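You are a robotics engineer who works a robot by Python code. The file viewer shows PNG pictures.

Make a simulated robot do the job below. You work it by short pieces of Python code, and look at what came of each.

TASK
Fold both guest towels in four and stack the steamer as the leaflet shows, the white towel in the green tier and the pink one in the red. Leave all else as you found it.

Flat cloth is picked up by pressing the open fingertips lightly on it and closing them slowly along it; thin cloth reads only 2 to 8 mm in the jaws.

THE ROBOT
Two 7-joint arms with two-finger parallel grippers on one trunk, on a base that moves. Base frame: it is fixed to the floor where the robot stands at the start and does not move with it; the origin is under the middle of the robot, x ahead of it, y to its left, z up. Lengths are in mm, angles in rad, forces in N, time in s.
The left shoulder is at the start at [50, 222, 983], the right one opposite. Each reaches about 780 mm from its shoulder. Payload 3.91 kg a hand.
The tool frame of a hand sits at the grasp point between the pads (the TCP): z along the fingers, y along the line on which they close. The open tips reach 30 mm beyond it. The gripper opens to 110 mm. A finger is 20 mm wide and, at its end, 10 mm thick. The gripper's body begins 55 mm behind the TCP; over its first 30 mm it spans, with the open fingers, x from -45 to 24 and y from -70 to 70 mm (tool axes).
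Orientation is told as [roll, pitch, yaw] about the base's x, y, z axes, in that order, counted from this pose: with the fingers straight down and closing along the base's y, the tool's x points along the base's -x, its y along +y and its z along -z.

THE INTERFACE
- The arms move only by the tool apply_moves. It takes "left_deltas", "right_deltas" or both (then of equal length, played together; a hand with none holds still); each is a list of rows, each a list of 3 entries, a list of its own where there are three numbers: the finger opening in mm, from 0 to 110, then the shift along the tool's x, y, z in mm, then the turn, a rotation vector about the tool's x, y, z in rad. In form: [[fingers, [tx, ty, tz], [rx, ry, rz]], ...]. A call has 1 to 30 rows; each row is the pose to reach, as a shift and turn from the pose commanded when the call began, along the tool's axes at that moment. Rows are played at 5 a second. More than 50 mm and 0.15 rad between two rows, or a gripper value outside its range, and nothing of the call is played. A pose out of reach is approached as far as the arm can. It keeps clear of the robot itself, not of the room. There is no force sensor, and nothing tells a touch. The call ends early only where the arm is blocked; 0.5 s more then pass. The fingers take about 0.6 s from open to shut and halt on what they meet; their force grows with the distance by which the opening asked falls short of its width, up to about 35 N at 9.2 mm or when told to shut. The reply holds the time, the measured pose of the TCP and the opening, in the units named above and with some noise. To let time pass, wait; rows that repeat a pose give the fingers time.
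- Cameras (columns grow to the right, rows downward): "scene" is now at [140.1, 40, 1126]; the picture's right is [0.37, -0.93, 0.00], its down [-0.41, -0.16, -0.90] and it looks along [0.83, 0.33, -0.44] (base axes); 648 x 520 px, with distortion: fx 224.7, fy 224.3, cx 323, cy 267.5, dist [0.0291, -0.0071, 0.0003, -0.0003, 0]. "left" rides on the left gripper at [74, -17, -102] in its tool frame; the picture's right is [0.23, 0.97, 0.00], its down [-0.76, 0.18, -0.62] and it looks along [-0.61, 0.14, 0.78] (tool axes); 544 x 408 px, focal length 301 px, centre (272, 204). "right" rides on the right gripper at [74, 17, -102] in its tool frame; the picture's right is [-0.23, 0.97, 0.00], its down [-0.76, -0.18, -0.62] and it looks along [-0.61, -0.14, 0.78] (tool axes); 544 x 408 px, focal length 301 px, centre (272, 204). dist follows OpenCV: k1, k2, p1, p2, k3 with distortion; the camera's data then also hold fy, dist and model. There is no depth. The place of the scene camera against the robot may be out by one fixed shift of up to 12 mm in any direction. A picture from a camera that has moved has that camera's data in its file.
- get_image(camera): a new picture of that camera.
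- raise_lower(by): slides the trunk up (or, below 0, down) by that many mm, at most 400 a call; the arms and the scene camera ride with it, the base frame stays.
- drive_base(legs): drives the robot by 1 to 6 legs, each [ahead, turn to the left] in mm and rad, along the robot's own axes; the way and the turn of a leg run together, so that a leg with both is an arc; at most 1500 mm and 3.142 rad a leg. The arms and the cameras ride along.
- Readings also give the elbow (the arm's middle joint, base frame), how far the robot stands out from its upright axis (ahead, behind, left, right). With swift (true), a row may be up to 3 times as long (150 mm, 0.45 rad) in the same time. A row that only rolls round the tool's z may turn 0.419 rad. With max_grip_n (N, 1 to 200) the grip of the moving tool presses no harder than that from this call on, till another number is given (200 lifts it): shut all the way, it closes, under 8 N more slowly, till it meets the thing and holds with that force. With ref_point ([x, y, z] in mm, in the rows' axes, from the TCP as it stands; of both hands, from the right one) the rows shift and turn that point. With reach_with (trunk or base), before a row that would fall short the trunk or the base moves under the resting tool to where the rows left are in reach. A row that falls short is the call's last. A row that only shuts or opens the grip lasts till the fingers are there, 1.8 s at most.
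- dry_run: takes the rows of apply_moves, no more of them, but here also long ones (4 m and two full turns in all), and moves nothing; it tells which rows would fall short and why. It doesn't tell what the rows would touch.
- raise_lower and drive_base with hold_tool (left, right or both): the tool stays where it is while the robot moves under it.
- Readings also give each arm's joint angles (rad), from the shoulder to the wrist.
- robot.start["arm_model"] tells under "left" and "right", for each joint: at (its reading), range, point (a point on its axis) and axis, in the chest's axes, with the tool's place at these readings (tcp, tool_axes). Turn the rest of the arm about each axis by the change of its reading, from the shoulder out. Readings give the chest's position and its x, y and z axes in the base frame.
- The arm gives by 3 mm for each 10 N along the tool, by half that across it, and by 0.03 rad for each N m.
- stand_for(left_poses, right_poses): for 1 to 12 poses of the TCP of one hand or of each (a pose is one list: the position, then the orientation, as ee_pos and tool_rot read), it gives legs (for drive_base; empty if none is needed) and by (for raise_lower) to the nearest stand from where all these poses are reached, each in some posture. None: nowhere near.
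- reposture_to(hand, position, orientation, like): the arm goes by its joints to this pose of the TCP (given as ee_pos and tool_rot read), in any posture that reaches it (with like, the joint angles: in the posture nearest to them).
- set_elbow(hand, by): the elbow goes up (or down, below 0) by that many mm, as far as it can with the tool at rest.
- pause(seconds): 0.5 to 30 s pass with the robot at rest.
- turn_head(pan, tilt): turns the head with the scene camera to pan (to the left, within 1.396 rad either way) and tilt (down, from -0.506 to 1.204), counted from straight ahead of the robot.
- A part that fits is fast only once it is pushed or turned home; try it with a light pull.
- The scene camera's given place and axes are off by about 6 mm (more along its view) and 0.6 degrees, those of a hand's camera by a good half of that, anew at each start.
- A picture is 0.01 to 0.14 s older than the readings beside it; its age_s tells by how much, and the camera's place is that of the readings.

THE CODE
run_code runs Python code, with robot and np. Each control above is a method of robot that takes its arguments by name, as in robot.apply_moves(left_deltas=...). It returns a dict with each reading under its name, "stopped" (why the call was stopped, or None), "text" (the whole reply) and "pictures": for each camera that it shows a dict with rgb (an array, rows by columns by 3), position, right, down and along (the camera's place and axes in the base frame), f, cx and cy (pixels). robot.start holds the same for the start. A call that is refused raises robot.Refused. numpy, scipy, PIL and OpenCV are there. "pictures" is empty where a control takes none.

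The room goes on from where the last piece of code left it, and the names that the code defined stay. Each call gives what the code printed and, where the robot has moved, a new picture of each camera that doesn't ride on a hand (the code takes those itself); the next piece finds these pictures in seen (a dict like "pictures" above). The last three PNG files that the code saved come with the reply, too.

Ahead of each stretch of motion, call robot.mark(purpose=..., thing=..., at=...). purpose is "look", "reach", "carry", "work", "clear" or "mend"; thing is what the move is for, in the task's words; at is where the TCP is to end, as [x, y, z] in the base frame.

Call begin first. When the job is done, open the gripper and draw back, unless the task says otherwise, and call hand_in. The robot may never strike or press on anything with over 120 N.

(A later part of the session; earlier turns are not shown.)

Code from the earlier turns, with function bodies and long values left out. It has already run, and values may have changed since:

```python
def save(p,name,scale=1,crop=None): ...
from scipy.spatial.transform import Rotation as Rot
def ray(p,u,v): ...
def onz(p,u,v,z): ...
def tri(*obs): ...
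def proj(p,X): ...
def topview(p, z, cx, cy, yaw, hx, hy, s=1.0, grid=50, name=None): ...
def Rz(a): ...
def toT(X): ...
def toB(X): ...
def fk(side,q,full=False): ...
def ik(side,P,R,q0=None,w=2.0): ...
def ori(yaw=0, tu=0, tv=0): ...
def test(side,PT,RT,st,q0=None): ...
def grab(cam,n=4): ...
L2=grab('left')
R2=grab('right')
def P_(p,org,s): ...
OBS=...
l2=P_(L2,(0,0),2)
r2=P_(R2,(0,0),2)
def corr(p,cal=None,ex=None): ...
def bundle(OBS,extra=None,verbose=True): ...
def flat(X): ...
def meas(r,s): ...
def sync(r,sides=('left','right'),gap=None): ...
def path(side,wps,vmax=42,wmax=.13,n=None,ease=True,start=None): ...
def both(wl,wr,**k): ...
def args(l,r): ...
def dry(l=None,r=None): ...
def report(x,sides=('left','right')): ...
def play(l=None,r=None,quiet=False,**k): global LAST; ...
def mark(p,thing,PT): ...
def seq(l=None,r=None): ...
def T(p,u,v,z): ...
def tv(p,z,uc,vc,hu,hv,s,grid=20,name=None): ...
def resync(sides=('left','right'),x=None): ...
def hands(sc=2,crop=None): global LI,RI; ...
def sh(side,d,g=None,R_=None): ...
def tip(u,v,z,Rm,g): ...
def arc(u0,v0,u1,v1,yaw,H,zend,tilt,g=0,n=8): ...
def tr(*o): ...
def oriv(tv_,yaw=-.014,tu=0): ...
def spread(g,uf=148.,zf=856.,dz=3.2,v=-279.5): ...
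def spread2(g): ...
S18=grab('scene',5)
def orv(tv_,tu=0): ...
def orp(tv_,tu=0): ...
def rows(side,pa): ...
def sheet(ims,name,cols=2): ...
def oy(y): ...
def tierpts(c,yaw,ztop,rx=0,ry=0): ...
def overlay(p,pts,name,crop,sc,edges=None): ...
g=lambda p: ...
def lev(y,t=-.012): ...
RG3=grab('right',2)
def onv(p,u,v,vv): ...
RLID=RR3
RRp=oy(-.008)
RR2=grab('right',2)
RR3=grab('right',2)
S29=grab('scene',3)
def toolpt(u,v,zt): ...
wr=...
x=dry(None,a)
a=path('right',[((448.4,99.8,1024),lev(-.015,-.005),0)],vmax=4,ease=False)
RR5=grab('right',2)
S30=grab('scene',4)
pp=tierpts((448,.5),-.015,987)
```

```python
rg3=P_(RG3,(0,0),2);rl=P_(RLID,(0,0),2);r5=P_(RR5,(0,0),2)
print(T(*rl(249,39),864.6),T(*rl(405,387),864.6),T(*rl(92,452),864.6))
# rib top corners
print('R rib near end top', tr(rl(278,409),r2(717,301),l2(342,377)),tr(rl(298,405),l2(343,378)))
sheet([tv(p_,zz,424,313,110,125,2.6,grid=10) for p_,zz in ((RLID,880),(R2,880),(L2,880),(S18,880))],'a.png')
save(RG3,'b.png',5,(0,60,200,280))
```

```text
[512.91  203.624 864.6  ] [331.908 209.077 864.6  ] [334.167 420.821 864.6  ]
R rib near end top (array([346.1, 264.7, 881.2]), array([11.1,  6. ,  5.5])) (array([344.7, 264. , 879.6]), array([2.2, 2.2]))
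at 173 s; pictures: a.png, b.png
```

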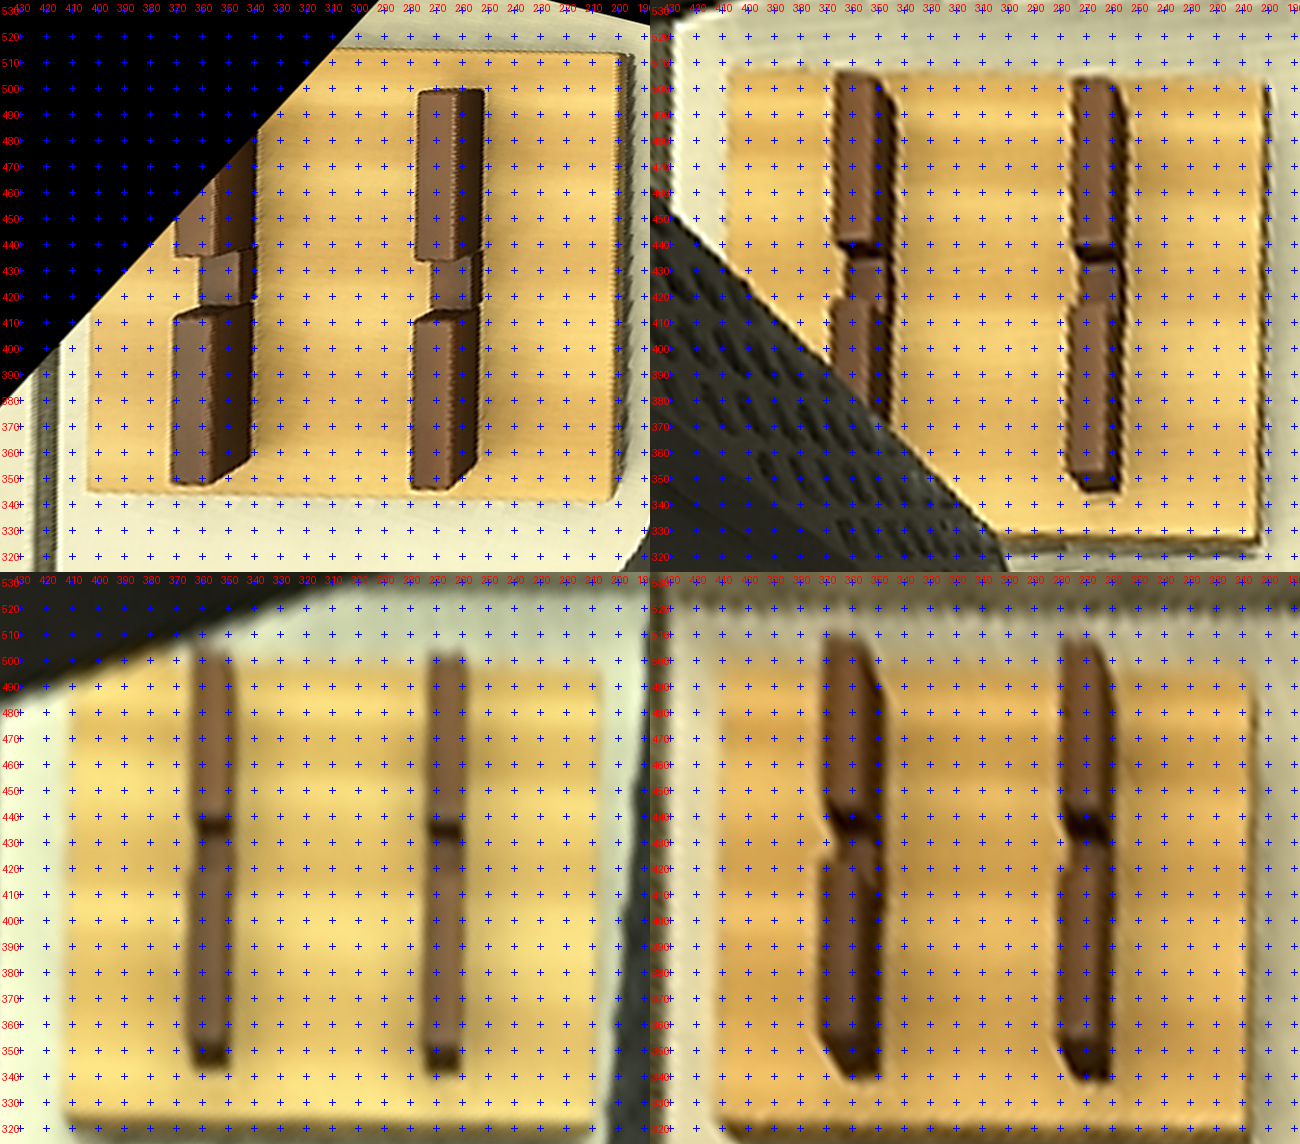

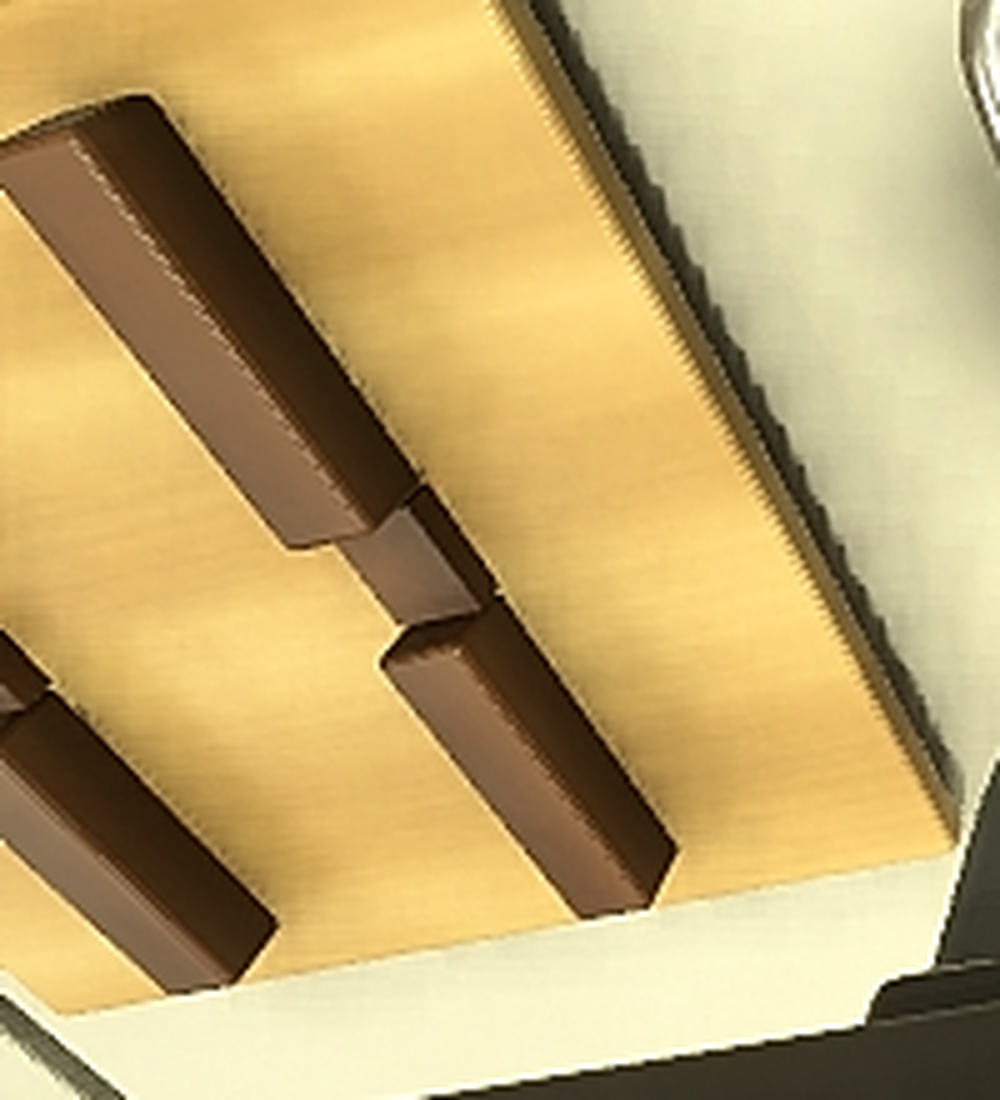

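```python
def ol(y,tu=.22,t=0): return Rot.from_euler('x',t).as_matrix()@Rz(y)@ori(np.pi,tu)
mark('clear','red tier',(448,100,1095))
a=[sh('right',(0,0,1.5),14),sh('right',(0,0,3),22)]
wr=[((448.4,100,1085),oy(-.015),24),((425,170,1095),ol(-.015,.1),30),((400,255,1030),ol(-.015),34),tip(404,267,915,ol(-.015),36)]
b=path('right',wr,start=a[-1],vmax=32)
x=dry(None,a+b+[tip(404,267,871,ol(-.015),36)])
if x['text'].startswith('every'):
    play(None,a+b[:3],quiet=True)
    mark('reach','lid',tip(404,267,871,ol(-.015),36)[0])
    play(None,b[3:])
    RL1=grab('right',3);RL1['cam']='right';save(RL1,'r.png',2)
    S31=grab('scene',4);S31['cam']='scene';overlay(S31,pp,'a.png',(255,140,395,280),8)
```

```text
every row is in reach
right at [398.4 267.  943.9] err [ 1.  -0.1 -0.4] rot [ 0.004  0.002 -0.001] gap 34.7 q [ 1.5   0.19 -1.66  0.76 -1.74  1.37  1.21] elb [ 225.   11. 1162.]
t 177.2 stopped None chest [-204.5   34.9 1185.1]
at 177 s; pictures: scene, r.png, a.png
```

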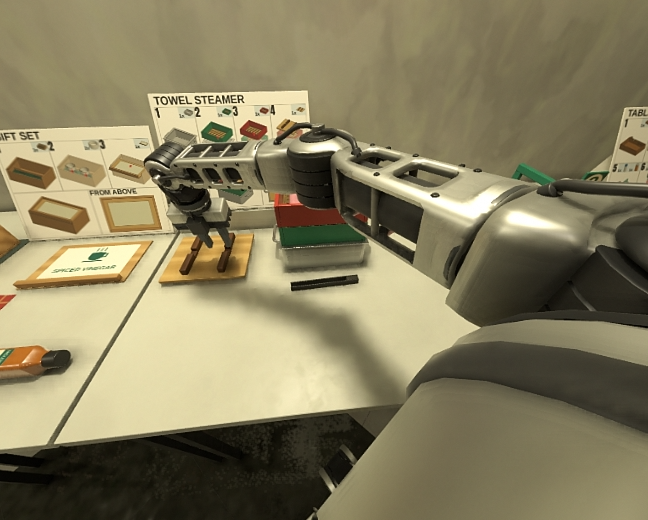

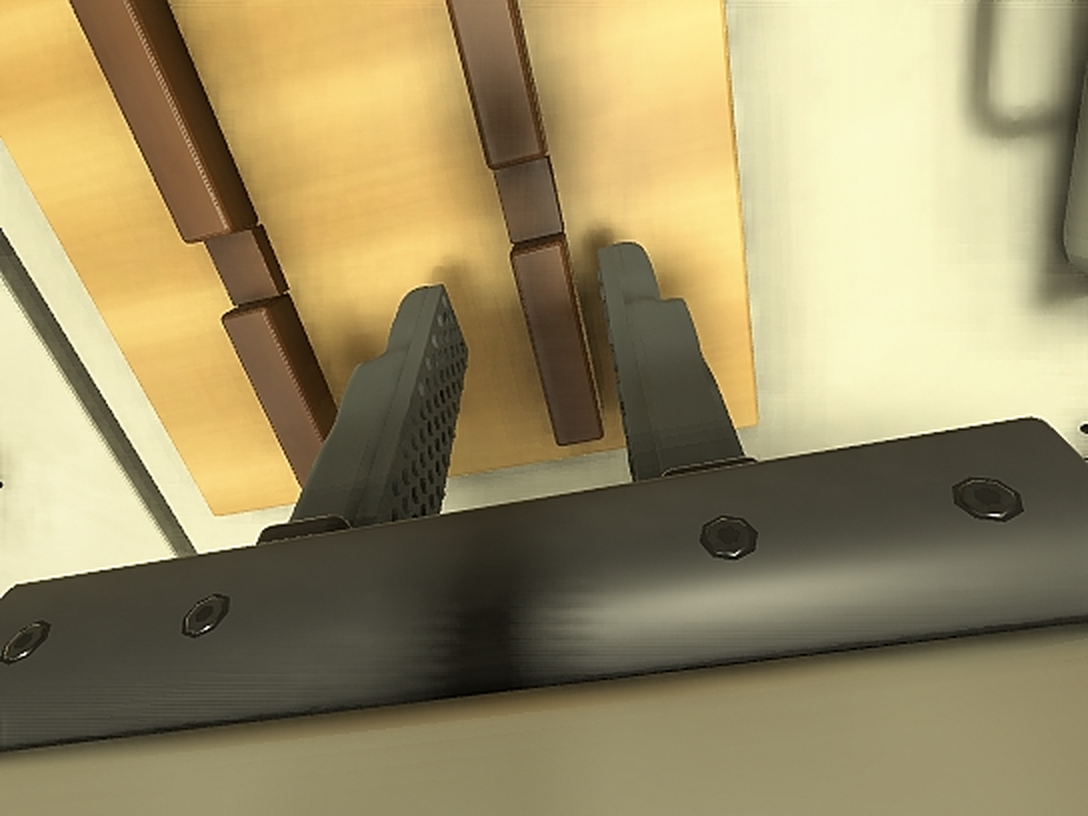

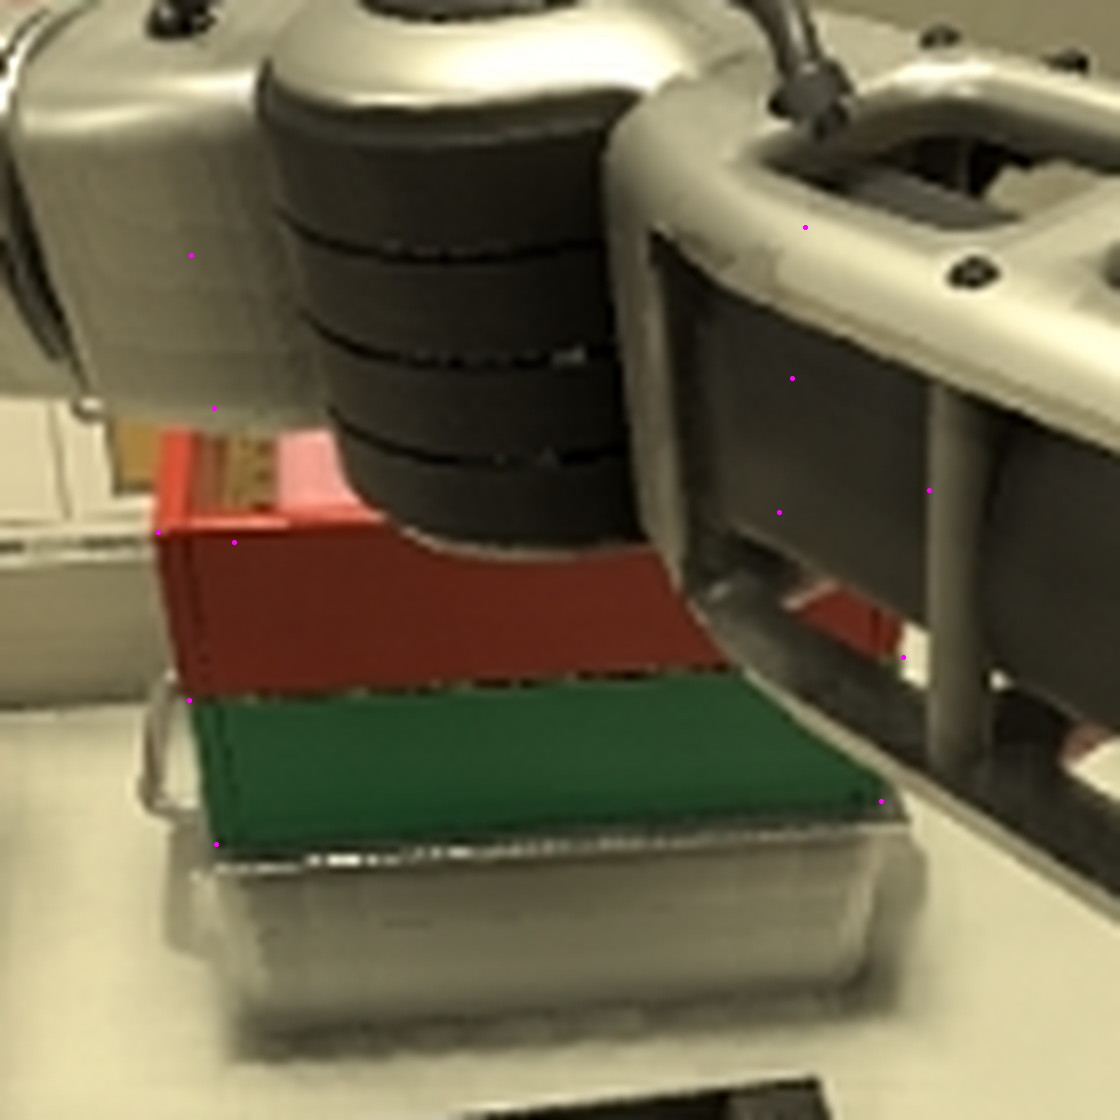

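```python
rl1=P_(RL1,(0,0),2);s18=P_(S18,(0,0),1)
OBS['lNL']+=[rl1(215,516),rl(92,452)];OBS['lNR']+=[rl1(756,425),rl(404,387),rg3(382,461)];OBS['lFR']+=[rl(248,39),rg3(180,65)]
OBS['ribR']=[rl1(511,252),rl(215,313),rg3(152,385)]
OBS['ribL']=[rl1(222,318),rl(56,349)]
OBS['ribRe']=[rl1(558,446),rl(278,409),rg3(233,487)]
OBS['notchR']=[rl1(510,241),rl(223,304),rg3(162,372)]
XB=bundle(OBS,flat)
tv(RL1,883,420,310,90,115,4,grid=10,name='a.png')
```

```text
{'scene': array([ 2.337,  3.014,  4.109,  0.012, -0.009,  0.009]), 'left': array([-0.444,  1.096, -2.985,  0.002, -0.001, -0.001]), 'right': array([1.738, 4.432, 4.116, 0.006, 0.002, 0.004])} 75.60167964129852
wNL [ 54.4 423.5 857.1] [0.6, 0.4, 0.4, 0.5, 0.2]
wNR [ 48.2 165.3 857.7] [1.0, 0.3, 0.5, 0.7, 0.3]
wFR [310.8 154.2 856.5] [0.4, 0.7, 0.7, 0.7, 0.1]
pNL [  47.3 -145.7  856.7] [0.2, 1.0, 0.4, 0.2]
pFR [ 302.5 -414.4  857.8] [0.8, 0.3, 0.7, 0.2]
gNLt [ 58.9  80.6 916.1] [1.0, 0.9, 0.3]
gNRt [  55.7 -127.4  915.8] [0.4, 0.4, 0.2]
gFRt [ 234.3 -131.9  915.6] [0.5, 0.2, 0.5, 0.7, 0.2]
gFLt [238.3  77.1 915.8] [0.3, 0.6, 0.5, 0.6, 0.4]
gNLb [ 60.2  80.5 862.4] [0.3, 0.1, 0.2, 0.3]
rNLt [ 359.5 -211.8  915.8] [0.2, 0.3, 1.5, 1.7, 0.1]
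rNRt [ 357.9 -419.   915.9] [0.3, 0.4, 0.1, 0.0]
rFLt [ 537.3 -213.2  916. ] [0.5, 0.9, 0.4]
rFRt [ 534.5 -421.7  915.8] [1.0, 0.3, 0.2, 0.1]
lNL [337.1 417.7 866.9] [0.4, 0.6, 0.3, 0.8, 0.1, 0.3, 0.4]
lNR [332.7 209.1 866.8] [0.9, 1.7, 0.1, 0.8, 0.8, 0.1, 0.5, 1.1, 0.9]
lFR [513.3 204.  865.9] [0.9, 0.2, 1.0, 0.7, 0.9, 0.3, 1.1]
kNR [ 348.2 -110.5  930.4] [1.7, 1.3, 1.7, 0.2, 0.3]
kFR [ 541.4 -114.2  930.1] [0.5, 0.9, 0.7, 0.4]
wFL [318.  414.1 858.2] [0.3, 1.1, 0.4, 0.3]
pFL [ 309.7 -156.   856.8] [0.3, 0.4, 0.3, 0.2]
kNL [353.3 110.6 930.2] [0.8, 0.5]
kFL [542.9 109.7 930.1] [1.1, 0.7]
pNR [  39.9 -404.9  858.4] [0.4, 0.3, 0.4]
ribR [413.1 273.5 887.1] [0.1, 0.2, 0.3]
ribL [414.6 362.2 888.1] [0.4, 0.7]
ribRe [349.6 275.2 885.8] [0.3, 0.4, 0.4]
notchR [413.8 274.1 877.3] [1.3, 1.4, 0.6]
at 177 s; pictures: a.png
```

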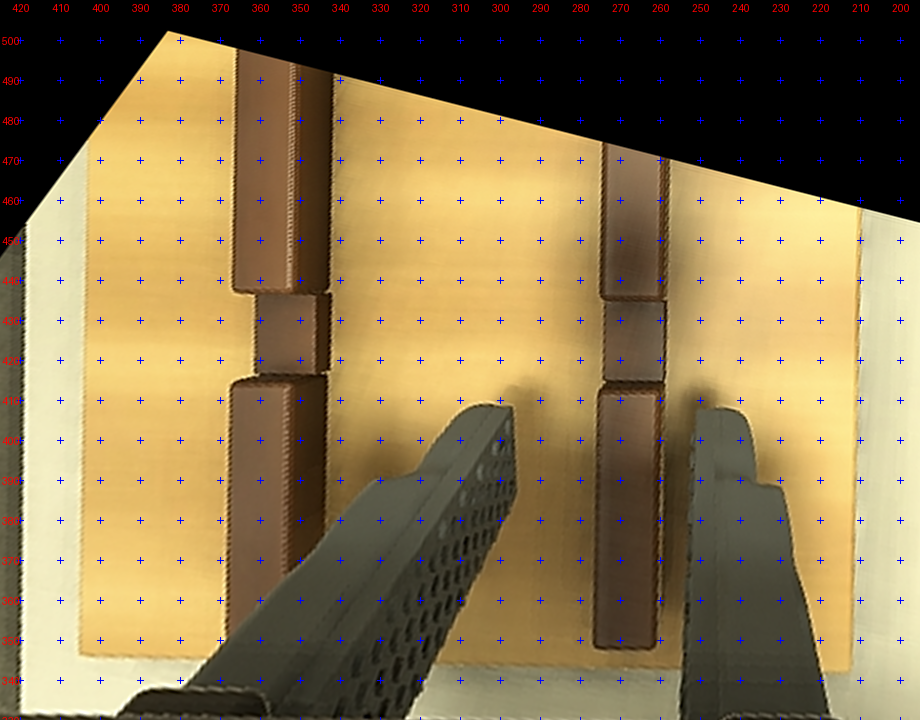

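```python
RLd=ol(-.021)
a=path('right',[tip(402,267.1,871.3,RLd,34)],vmax=16)
play(None,a,quiet=True)
mark('carry','lid',tip(424.7,-44,1051,RLd,0)[0])
play(None,[sh('right',(0,0,0),20),sh('right',(0,0,0),0),sh('right',(0,0,0),0)])
RL2=grab('right',2);RL2['cam']='right';save(RL2,'l.png',2)
play(None,path('right',[tip(402,267.1,893,RLd,0)],vmax=7))
RL3=grab('right',2);RL3['cam']='right';save(RL3,'r.png',2)
S32=grab('scene',3);S32['cam']='scene';save(S32,'a.png',8,(145,190,275,300))
```

```text
right at [394.7 266.6 901.4] err [-0.7 -0.7  0.8] rot [-0.002  0.    -0.003] gap 15.4 q [ 1.43  0.17 -1.68  0.72 -1.77  1.3   1.23] elb [ 226.   18. 1142.]
t 179.4 stopped None chest [-204.4   35.  1185.1]
right at [395.7 267.8 921.7] err [ 0.2  0.6 -0.6] rot [-0.002  0.003 -0.001] gap 15.4 q [ 1.47  0.18 -1.68  0.75 -1.76  1.34  1.23] elb [ 226.   15. 1154.]
t 180.8 stopped None chest [-204.3   35.  1185.1]
at 181 s; pictures: scene, l.png, r.png, a.png
```

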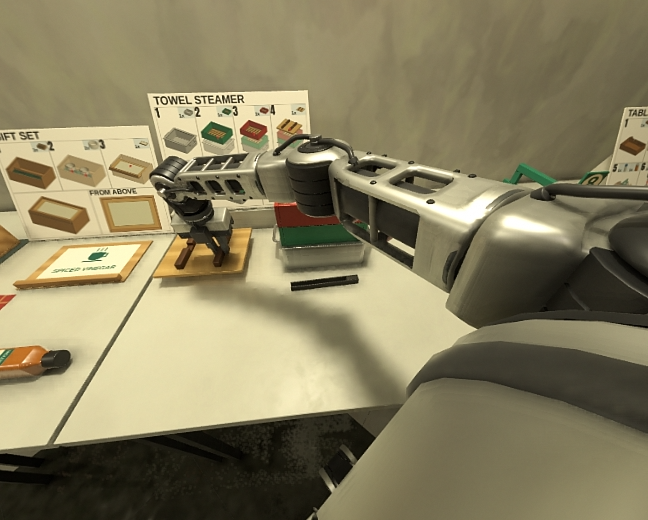

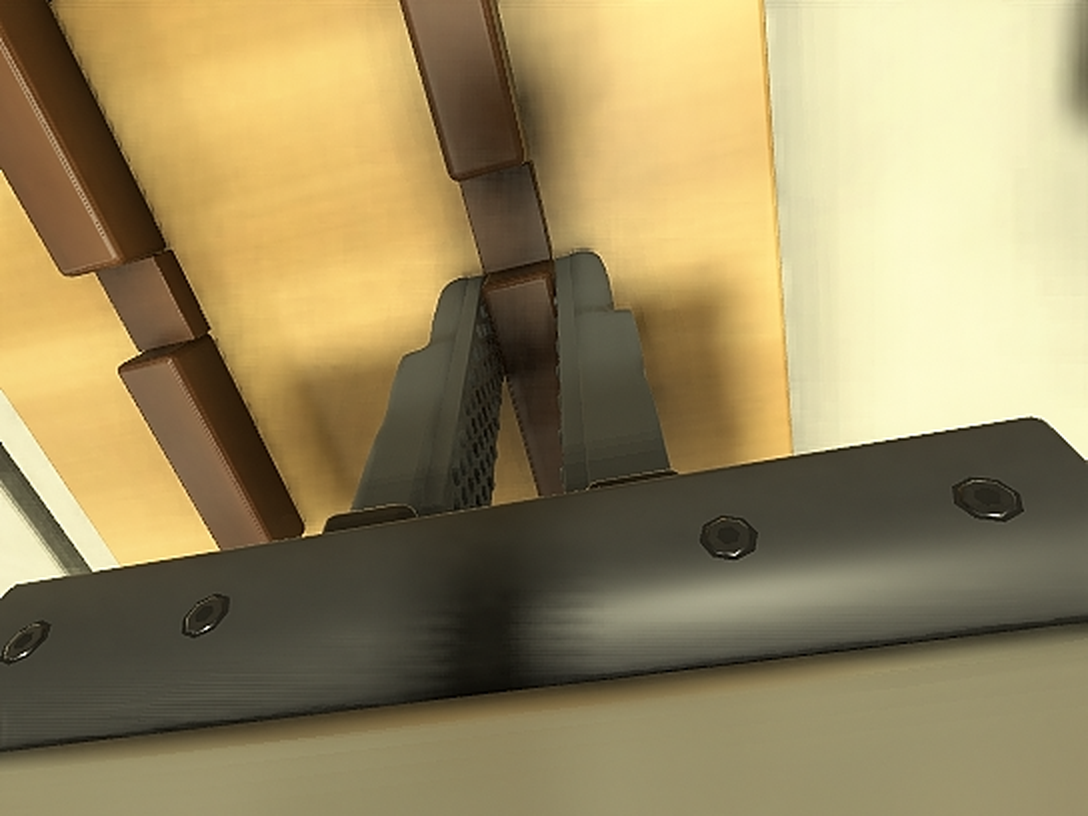

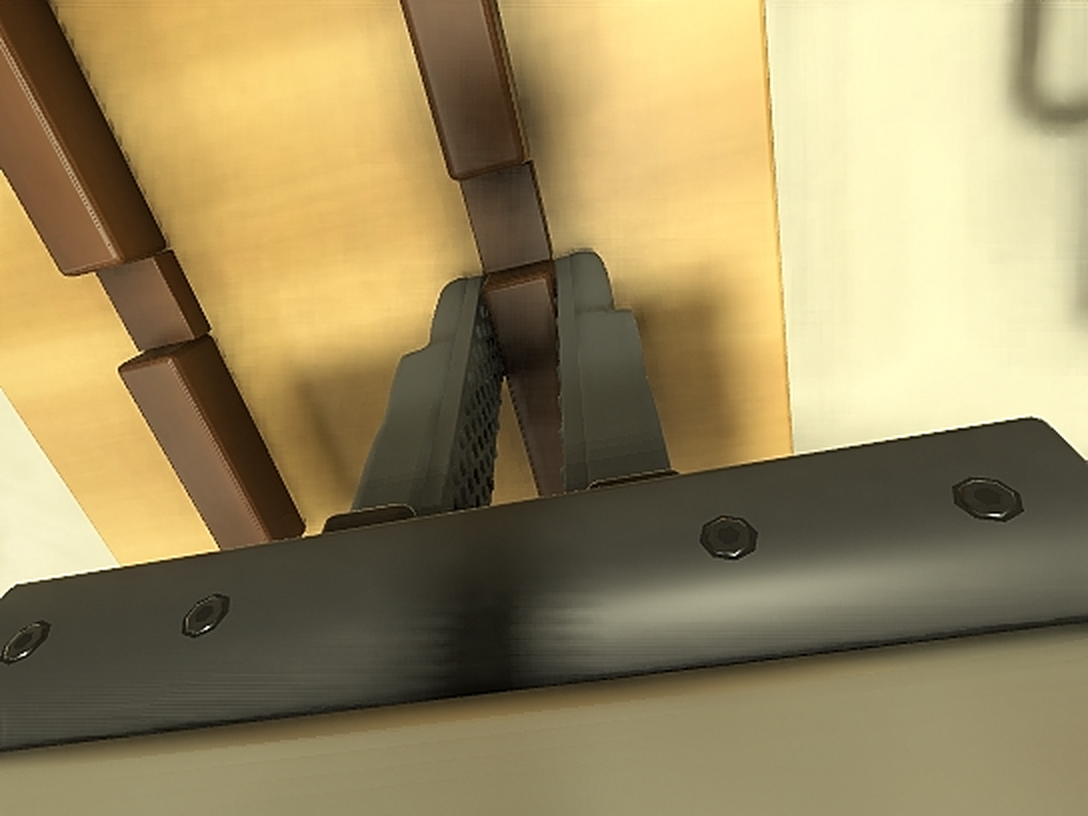

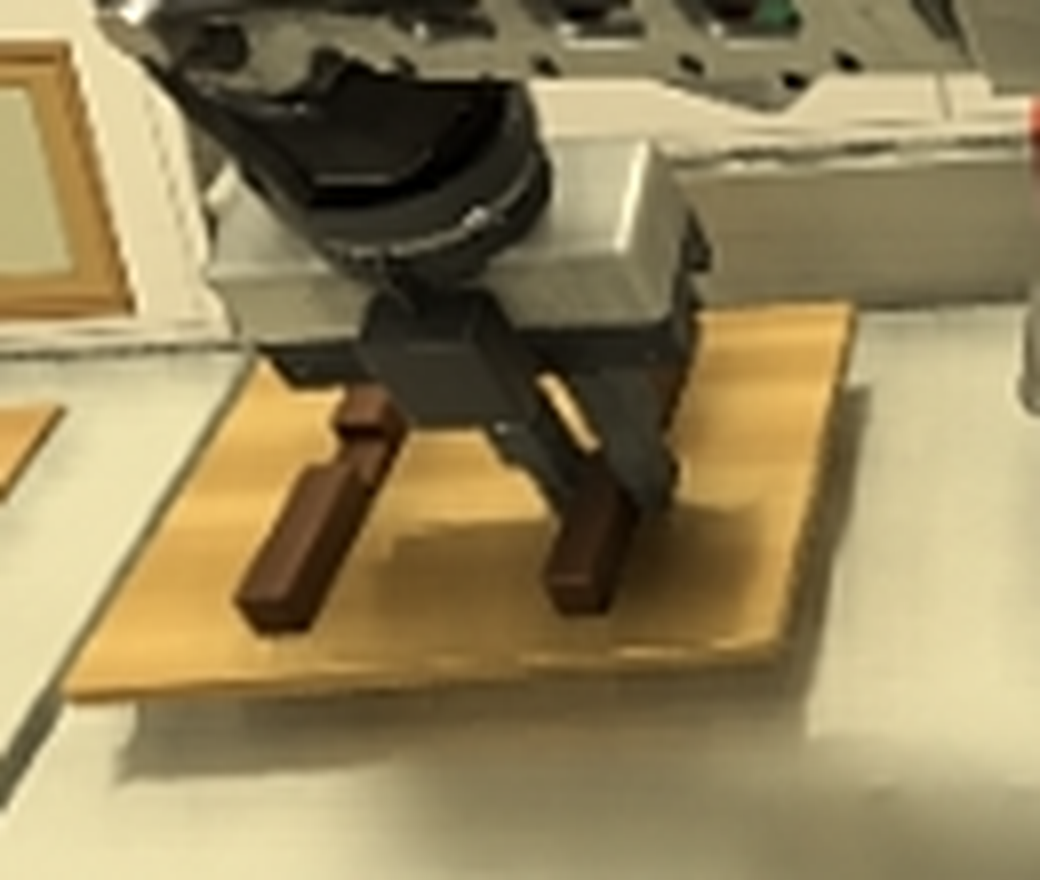

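```python
RLp=ol(-.015)
wr=[tip(399,262,990,RLd,0),tip(400,225,1070,RLd,0),tip(408,130,1090,RLp,0),tip(422,-10,1086,RLp,0),tip(424.7,-44,1066,RLp,0)]
a=path('right',wr,vmax=24)
x=dry(None,a)
if x['text'].startswith('every'):
    play(None,a)
    RL4=grab('right',2);RL4['cam']='right';save(RL4,'r.png',2)
    S33=grab('scene',4);S33['cam']='scene'
    pq={k:v for k,v in tierpts((448,.5),-.015,1041.5).items() if k[2]=='t'};pq.update({k+'l':v for k,v in tierpts((448,.5),-.015,1062).items() if k[2]=='t'})
    overlay(S33,pq,'a.png',(255,130,395,270),8)
```

```text
every row is in reach
right at [ 417.5  -42.7 1094.3] err [-0.7  1.2 -1. ] rot [ 0.004 -0.     0.003] gap 15.4 q [ 1.82  1.19 -1.57  1.62 -1.66  1.68  1.02] elb [ 213. -274. 1217.]
t 185.6 stopped None chest [-204.4   34.2 1184.3]
at 186 s; pictures: scene, r.png, a.png
```

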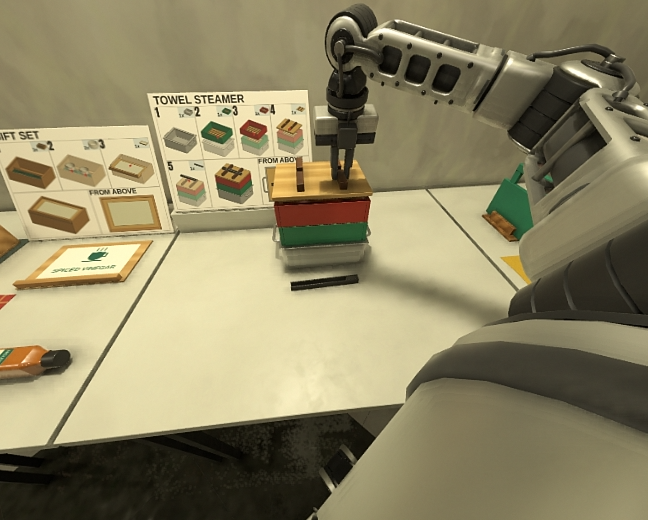

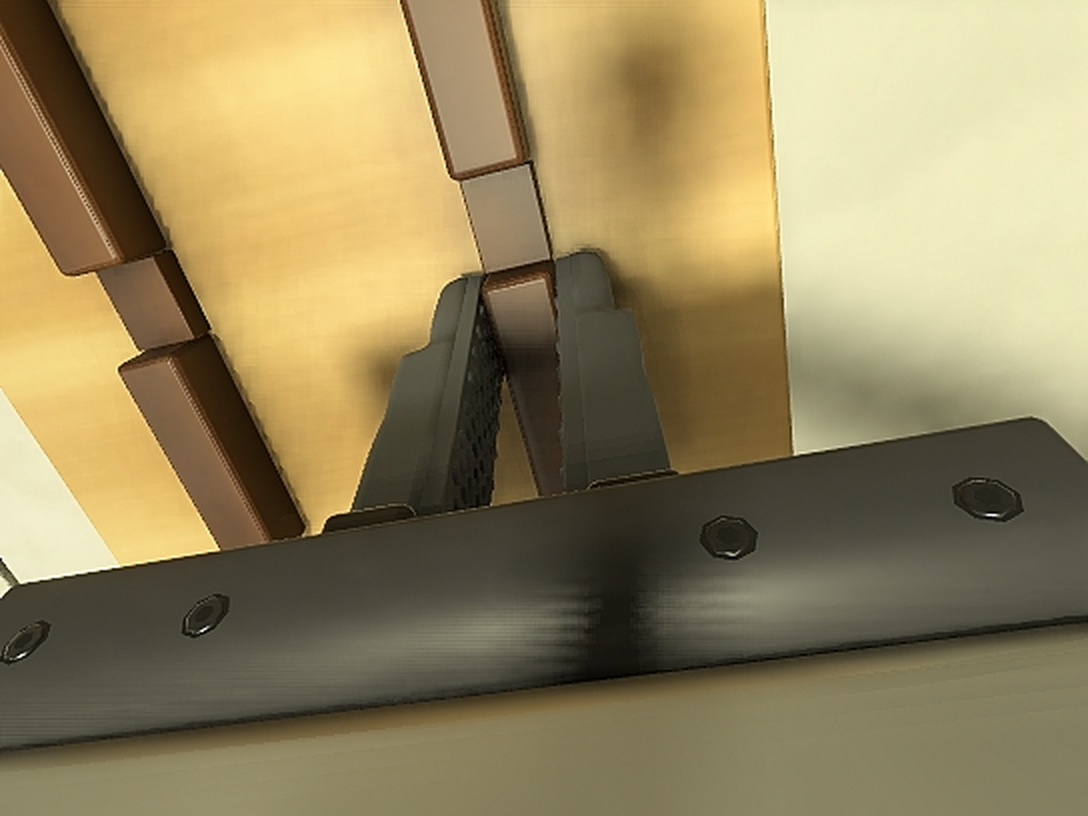

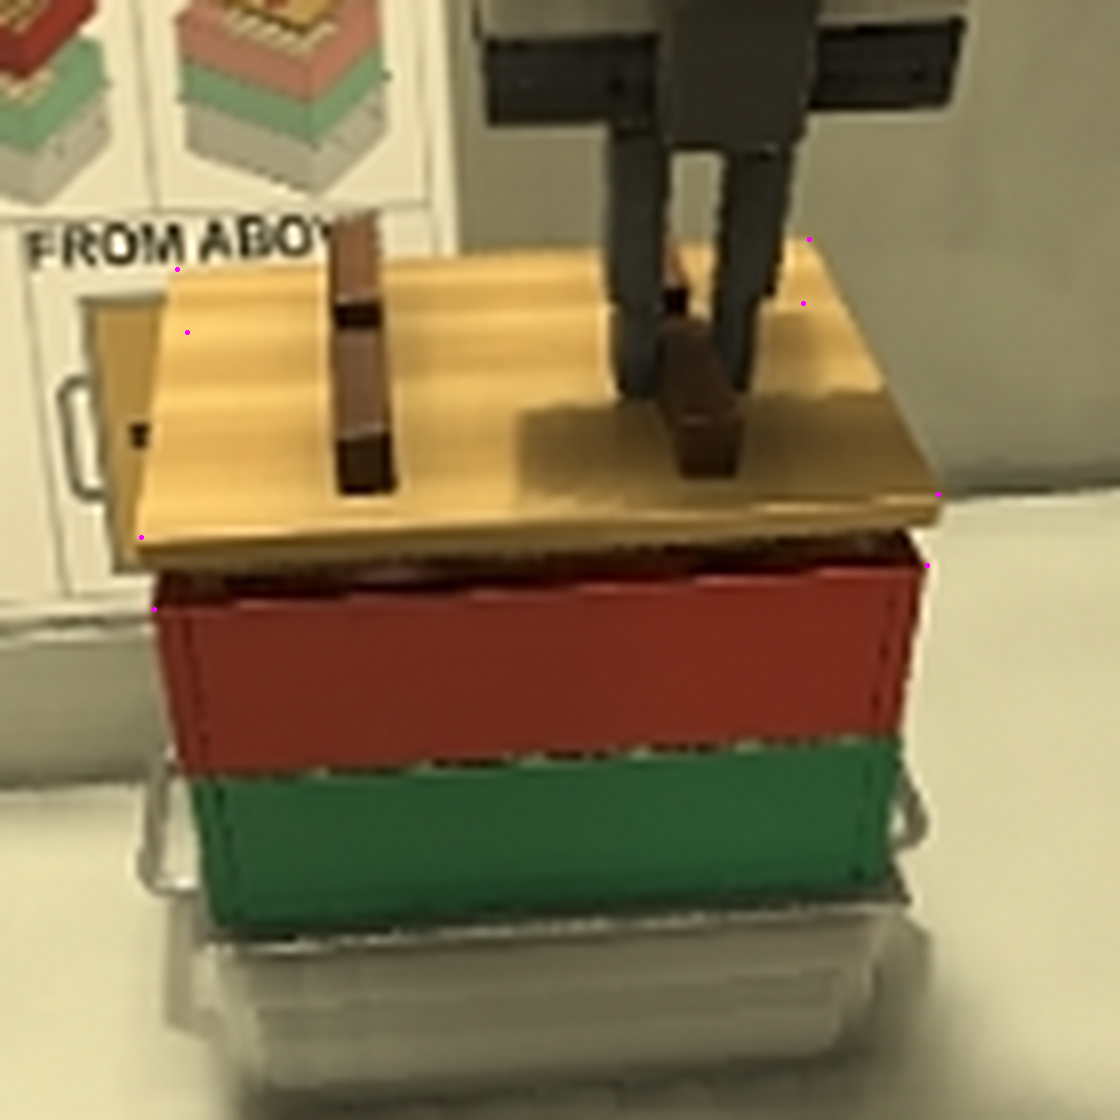

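```python
a=path('right',[tip(425.5,-44,1050,RLp,0)],vmax=4,ease=False)
play(None,a)
RL5=grab('right',2);RL5['cam']='right';save(RL5,'r.png',2)
S34=grab('scene',4);S34['cam']='scene'
pq={k:v for k,v in tierpts((448,.5),-.015,1041.5).items() if k[2]=='t'};pq.update({k+'l':v for k,v in tierpts((448,.5),-.015,1047).items() if k[2]=='t'})
overlay(S34,pq,'a.png',(255,130,395,270),8)
sheet([tv(p_,868,278,10,40,100,5,grid=10) for p_ in (R2,S34,S18,L2)],'b.png',cols=1)
```

```text
right at [ 418.2  -44.4 1087.9] err [-0.8 -0.5  8.6] rot [ 0.007 -0.005  0.002] gap 15.9 q [ 1.79  1.2  -1.58  1.62 -1.67  1.65  1.02] elb [ 218. -278. 1212.]
t 186.8 stopped None chest [-205.6   34.4 1184.3]
at 187 s; pictures: scene, r.png, a.png, b.png
```

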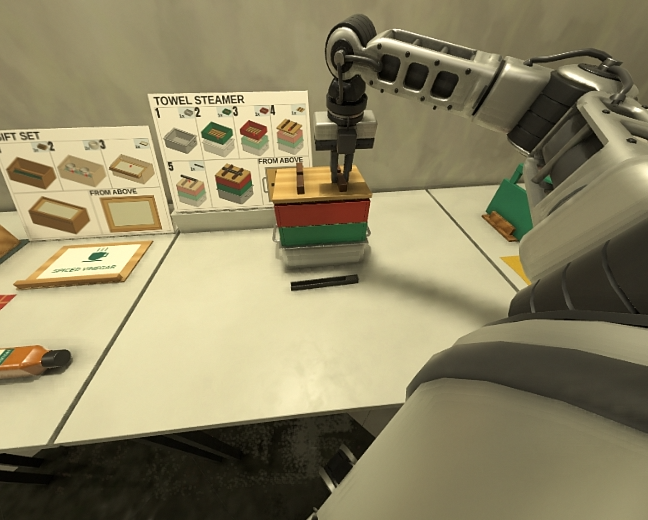

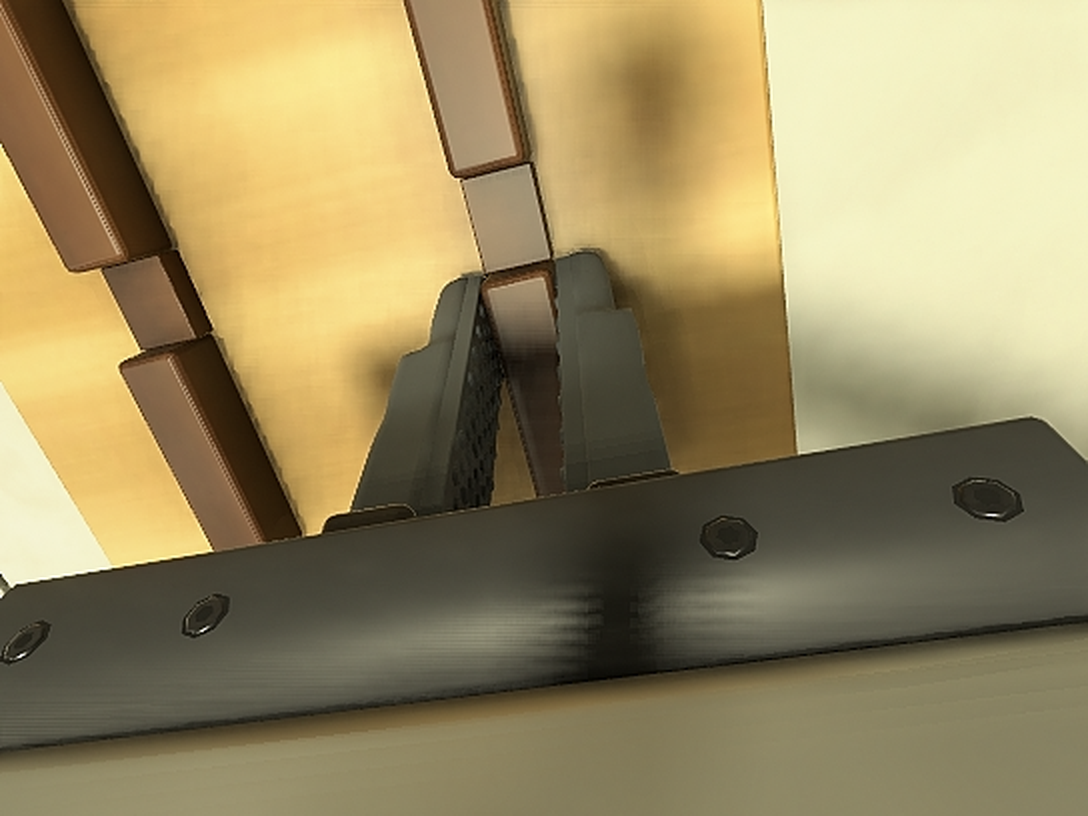

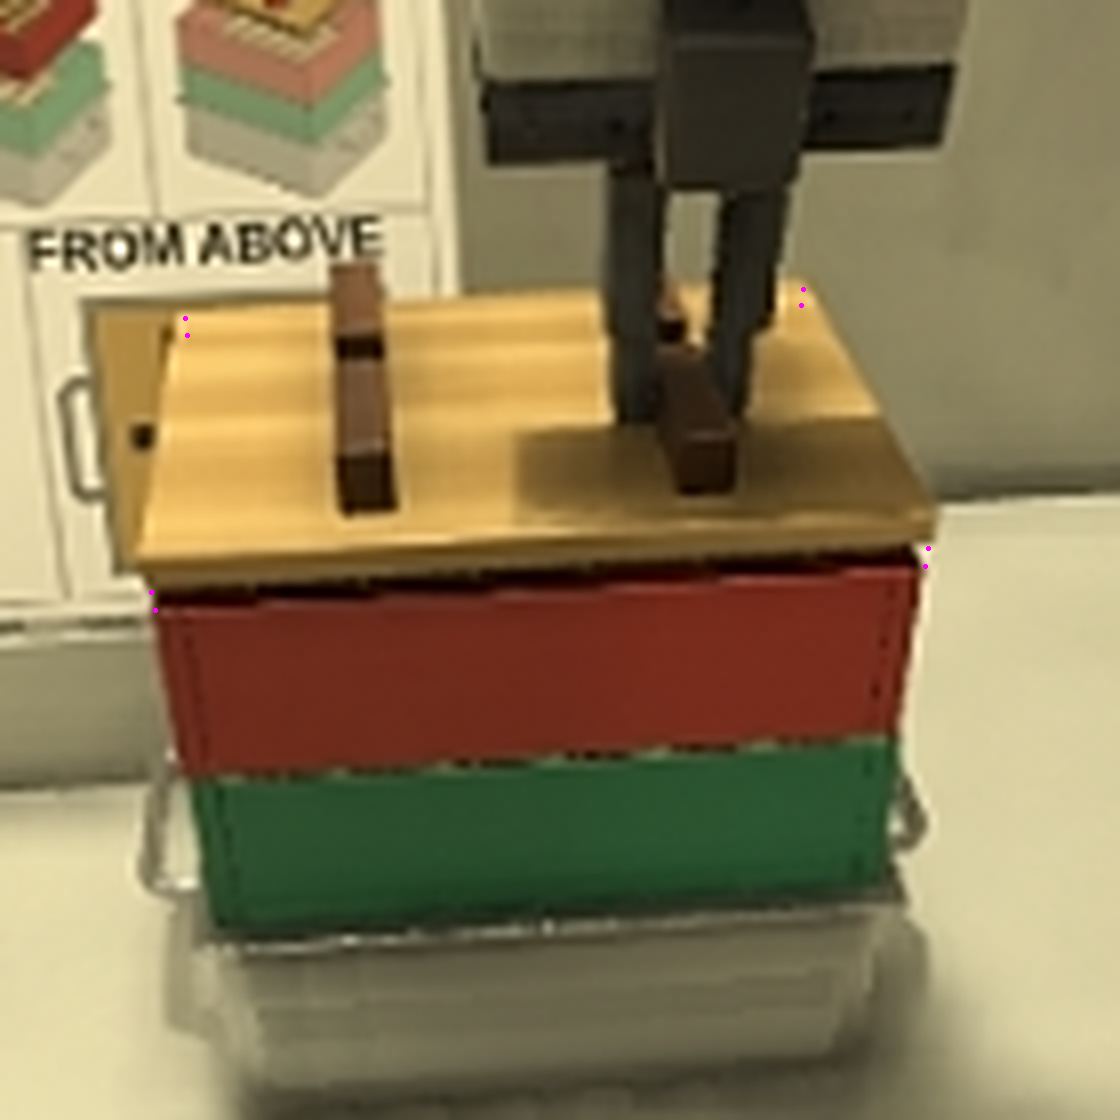

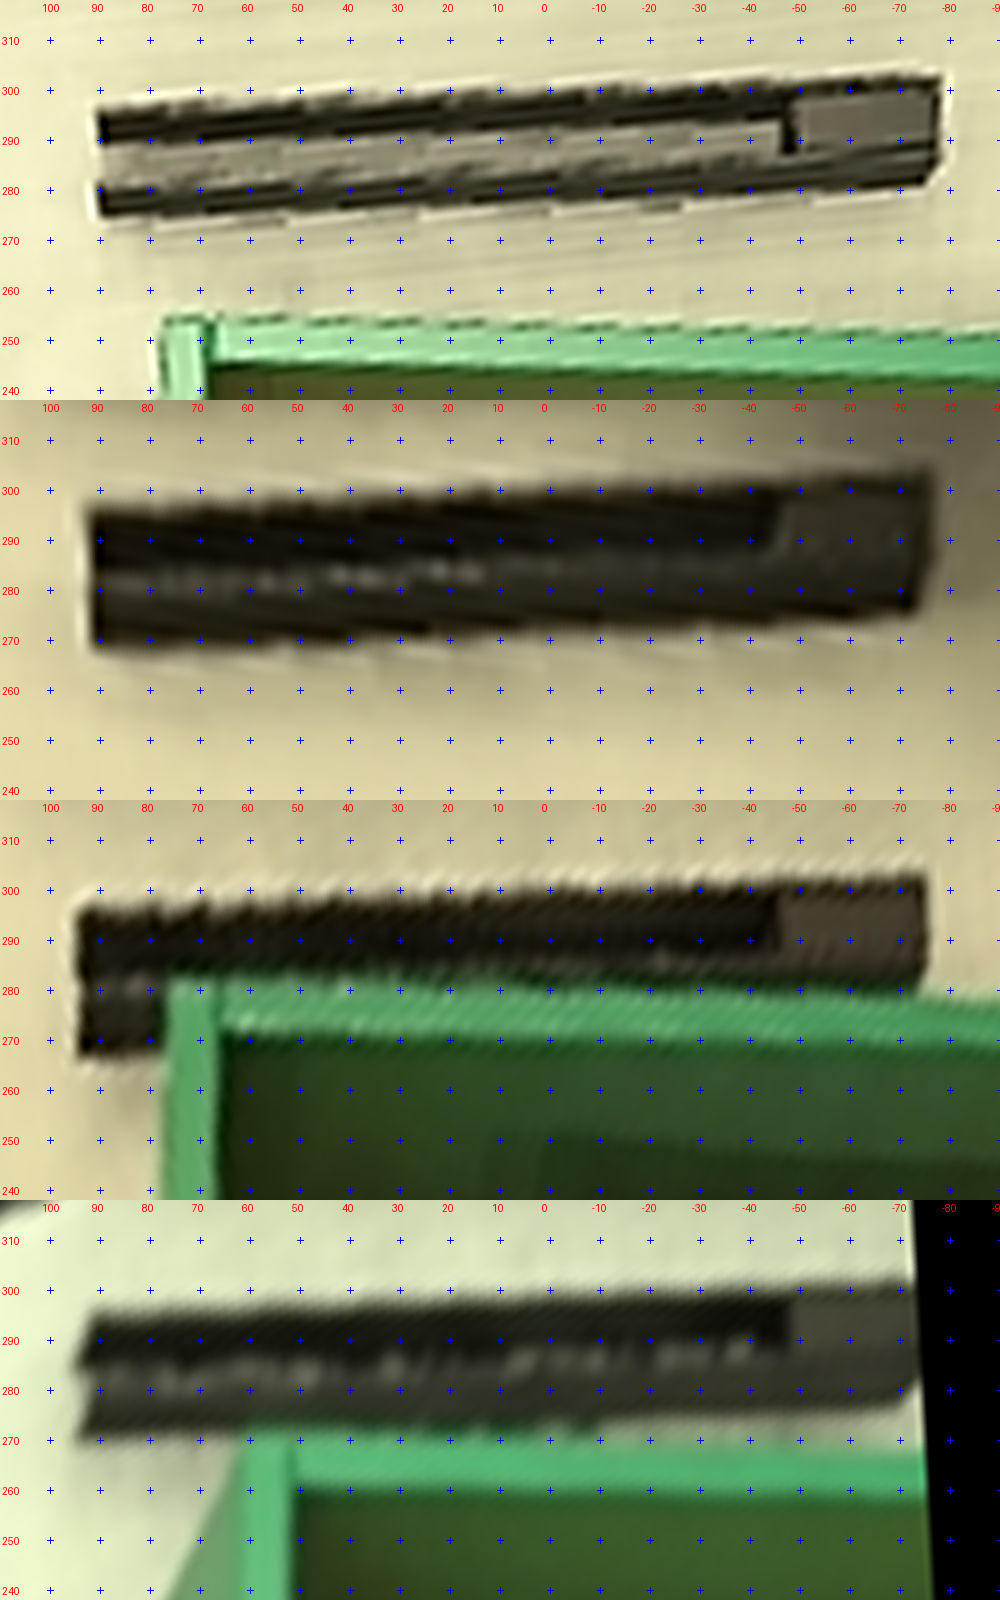

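```python
mark('mend','lid',tip(428.8,-44,1051,RLp,0)[0])
RLq=ol(-.015,.254)
a=[tip(425.5,-44,1056,RLp,0),tip(426,-44,1061,ol(-.015,.237),0),tip(428.8,-44,1062,RLq,0),tip(428.8,-44,1059,RLq,0),tip(428.8,-44,1056,RLq,0),tip(428.8,-44,1053,RLq,0),tip(428.8,-44,1050.3,RLq,0)]
play(None,a)
RL6=grab('right',2);RL6['cam']='right';save(RL6,'r.png',2)
S35=grab('scene',4);S35['cam']='scene'
overlay(S35,pq,'a.png',(255,130,395,270),8)
```

```text
right at [ 421.7  -43.9 1081. ] err [ 0.5 -0.1  1.7] rot [ 0.004 -0.013  0.004] gap 15.7 q [ 1.82  1.21 -1.62  1.66 -1.7   1.6   1.03] elb [ 212. -280. 1213.]
t 188.7 stopped None chest [-206.2   34.3 1186.1]
at 189 s; pictures: scene, r.png, a.png
```

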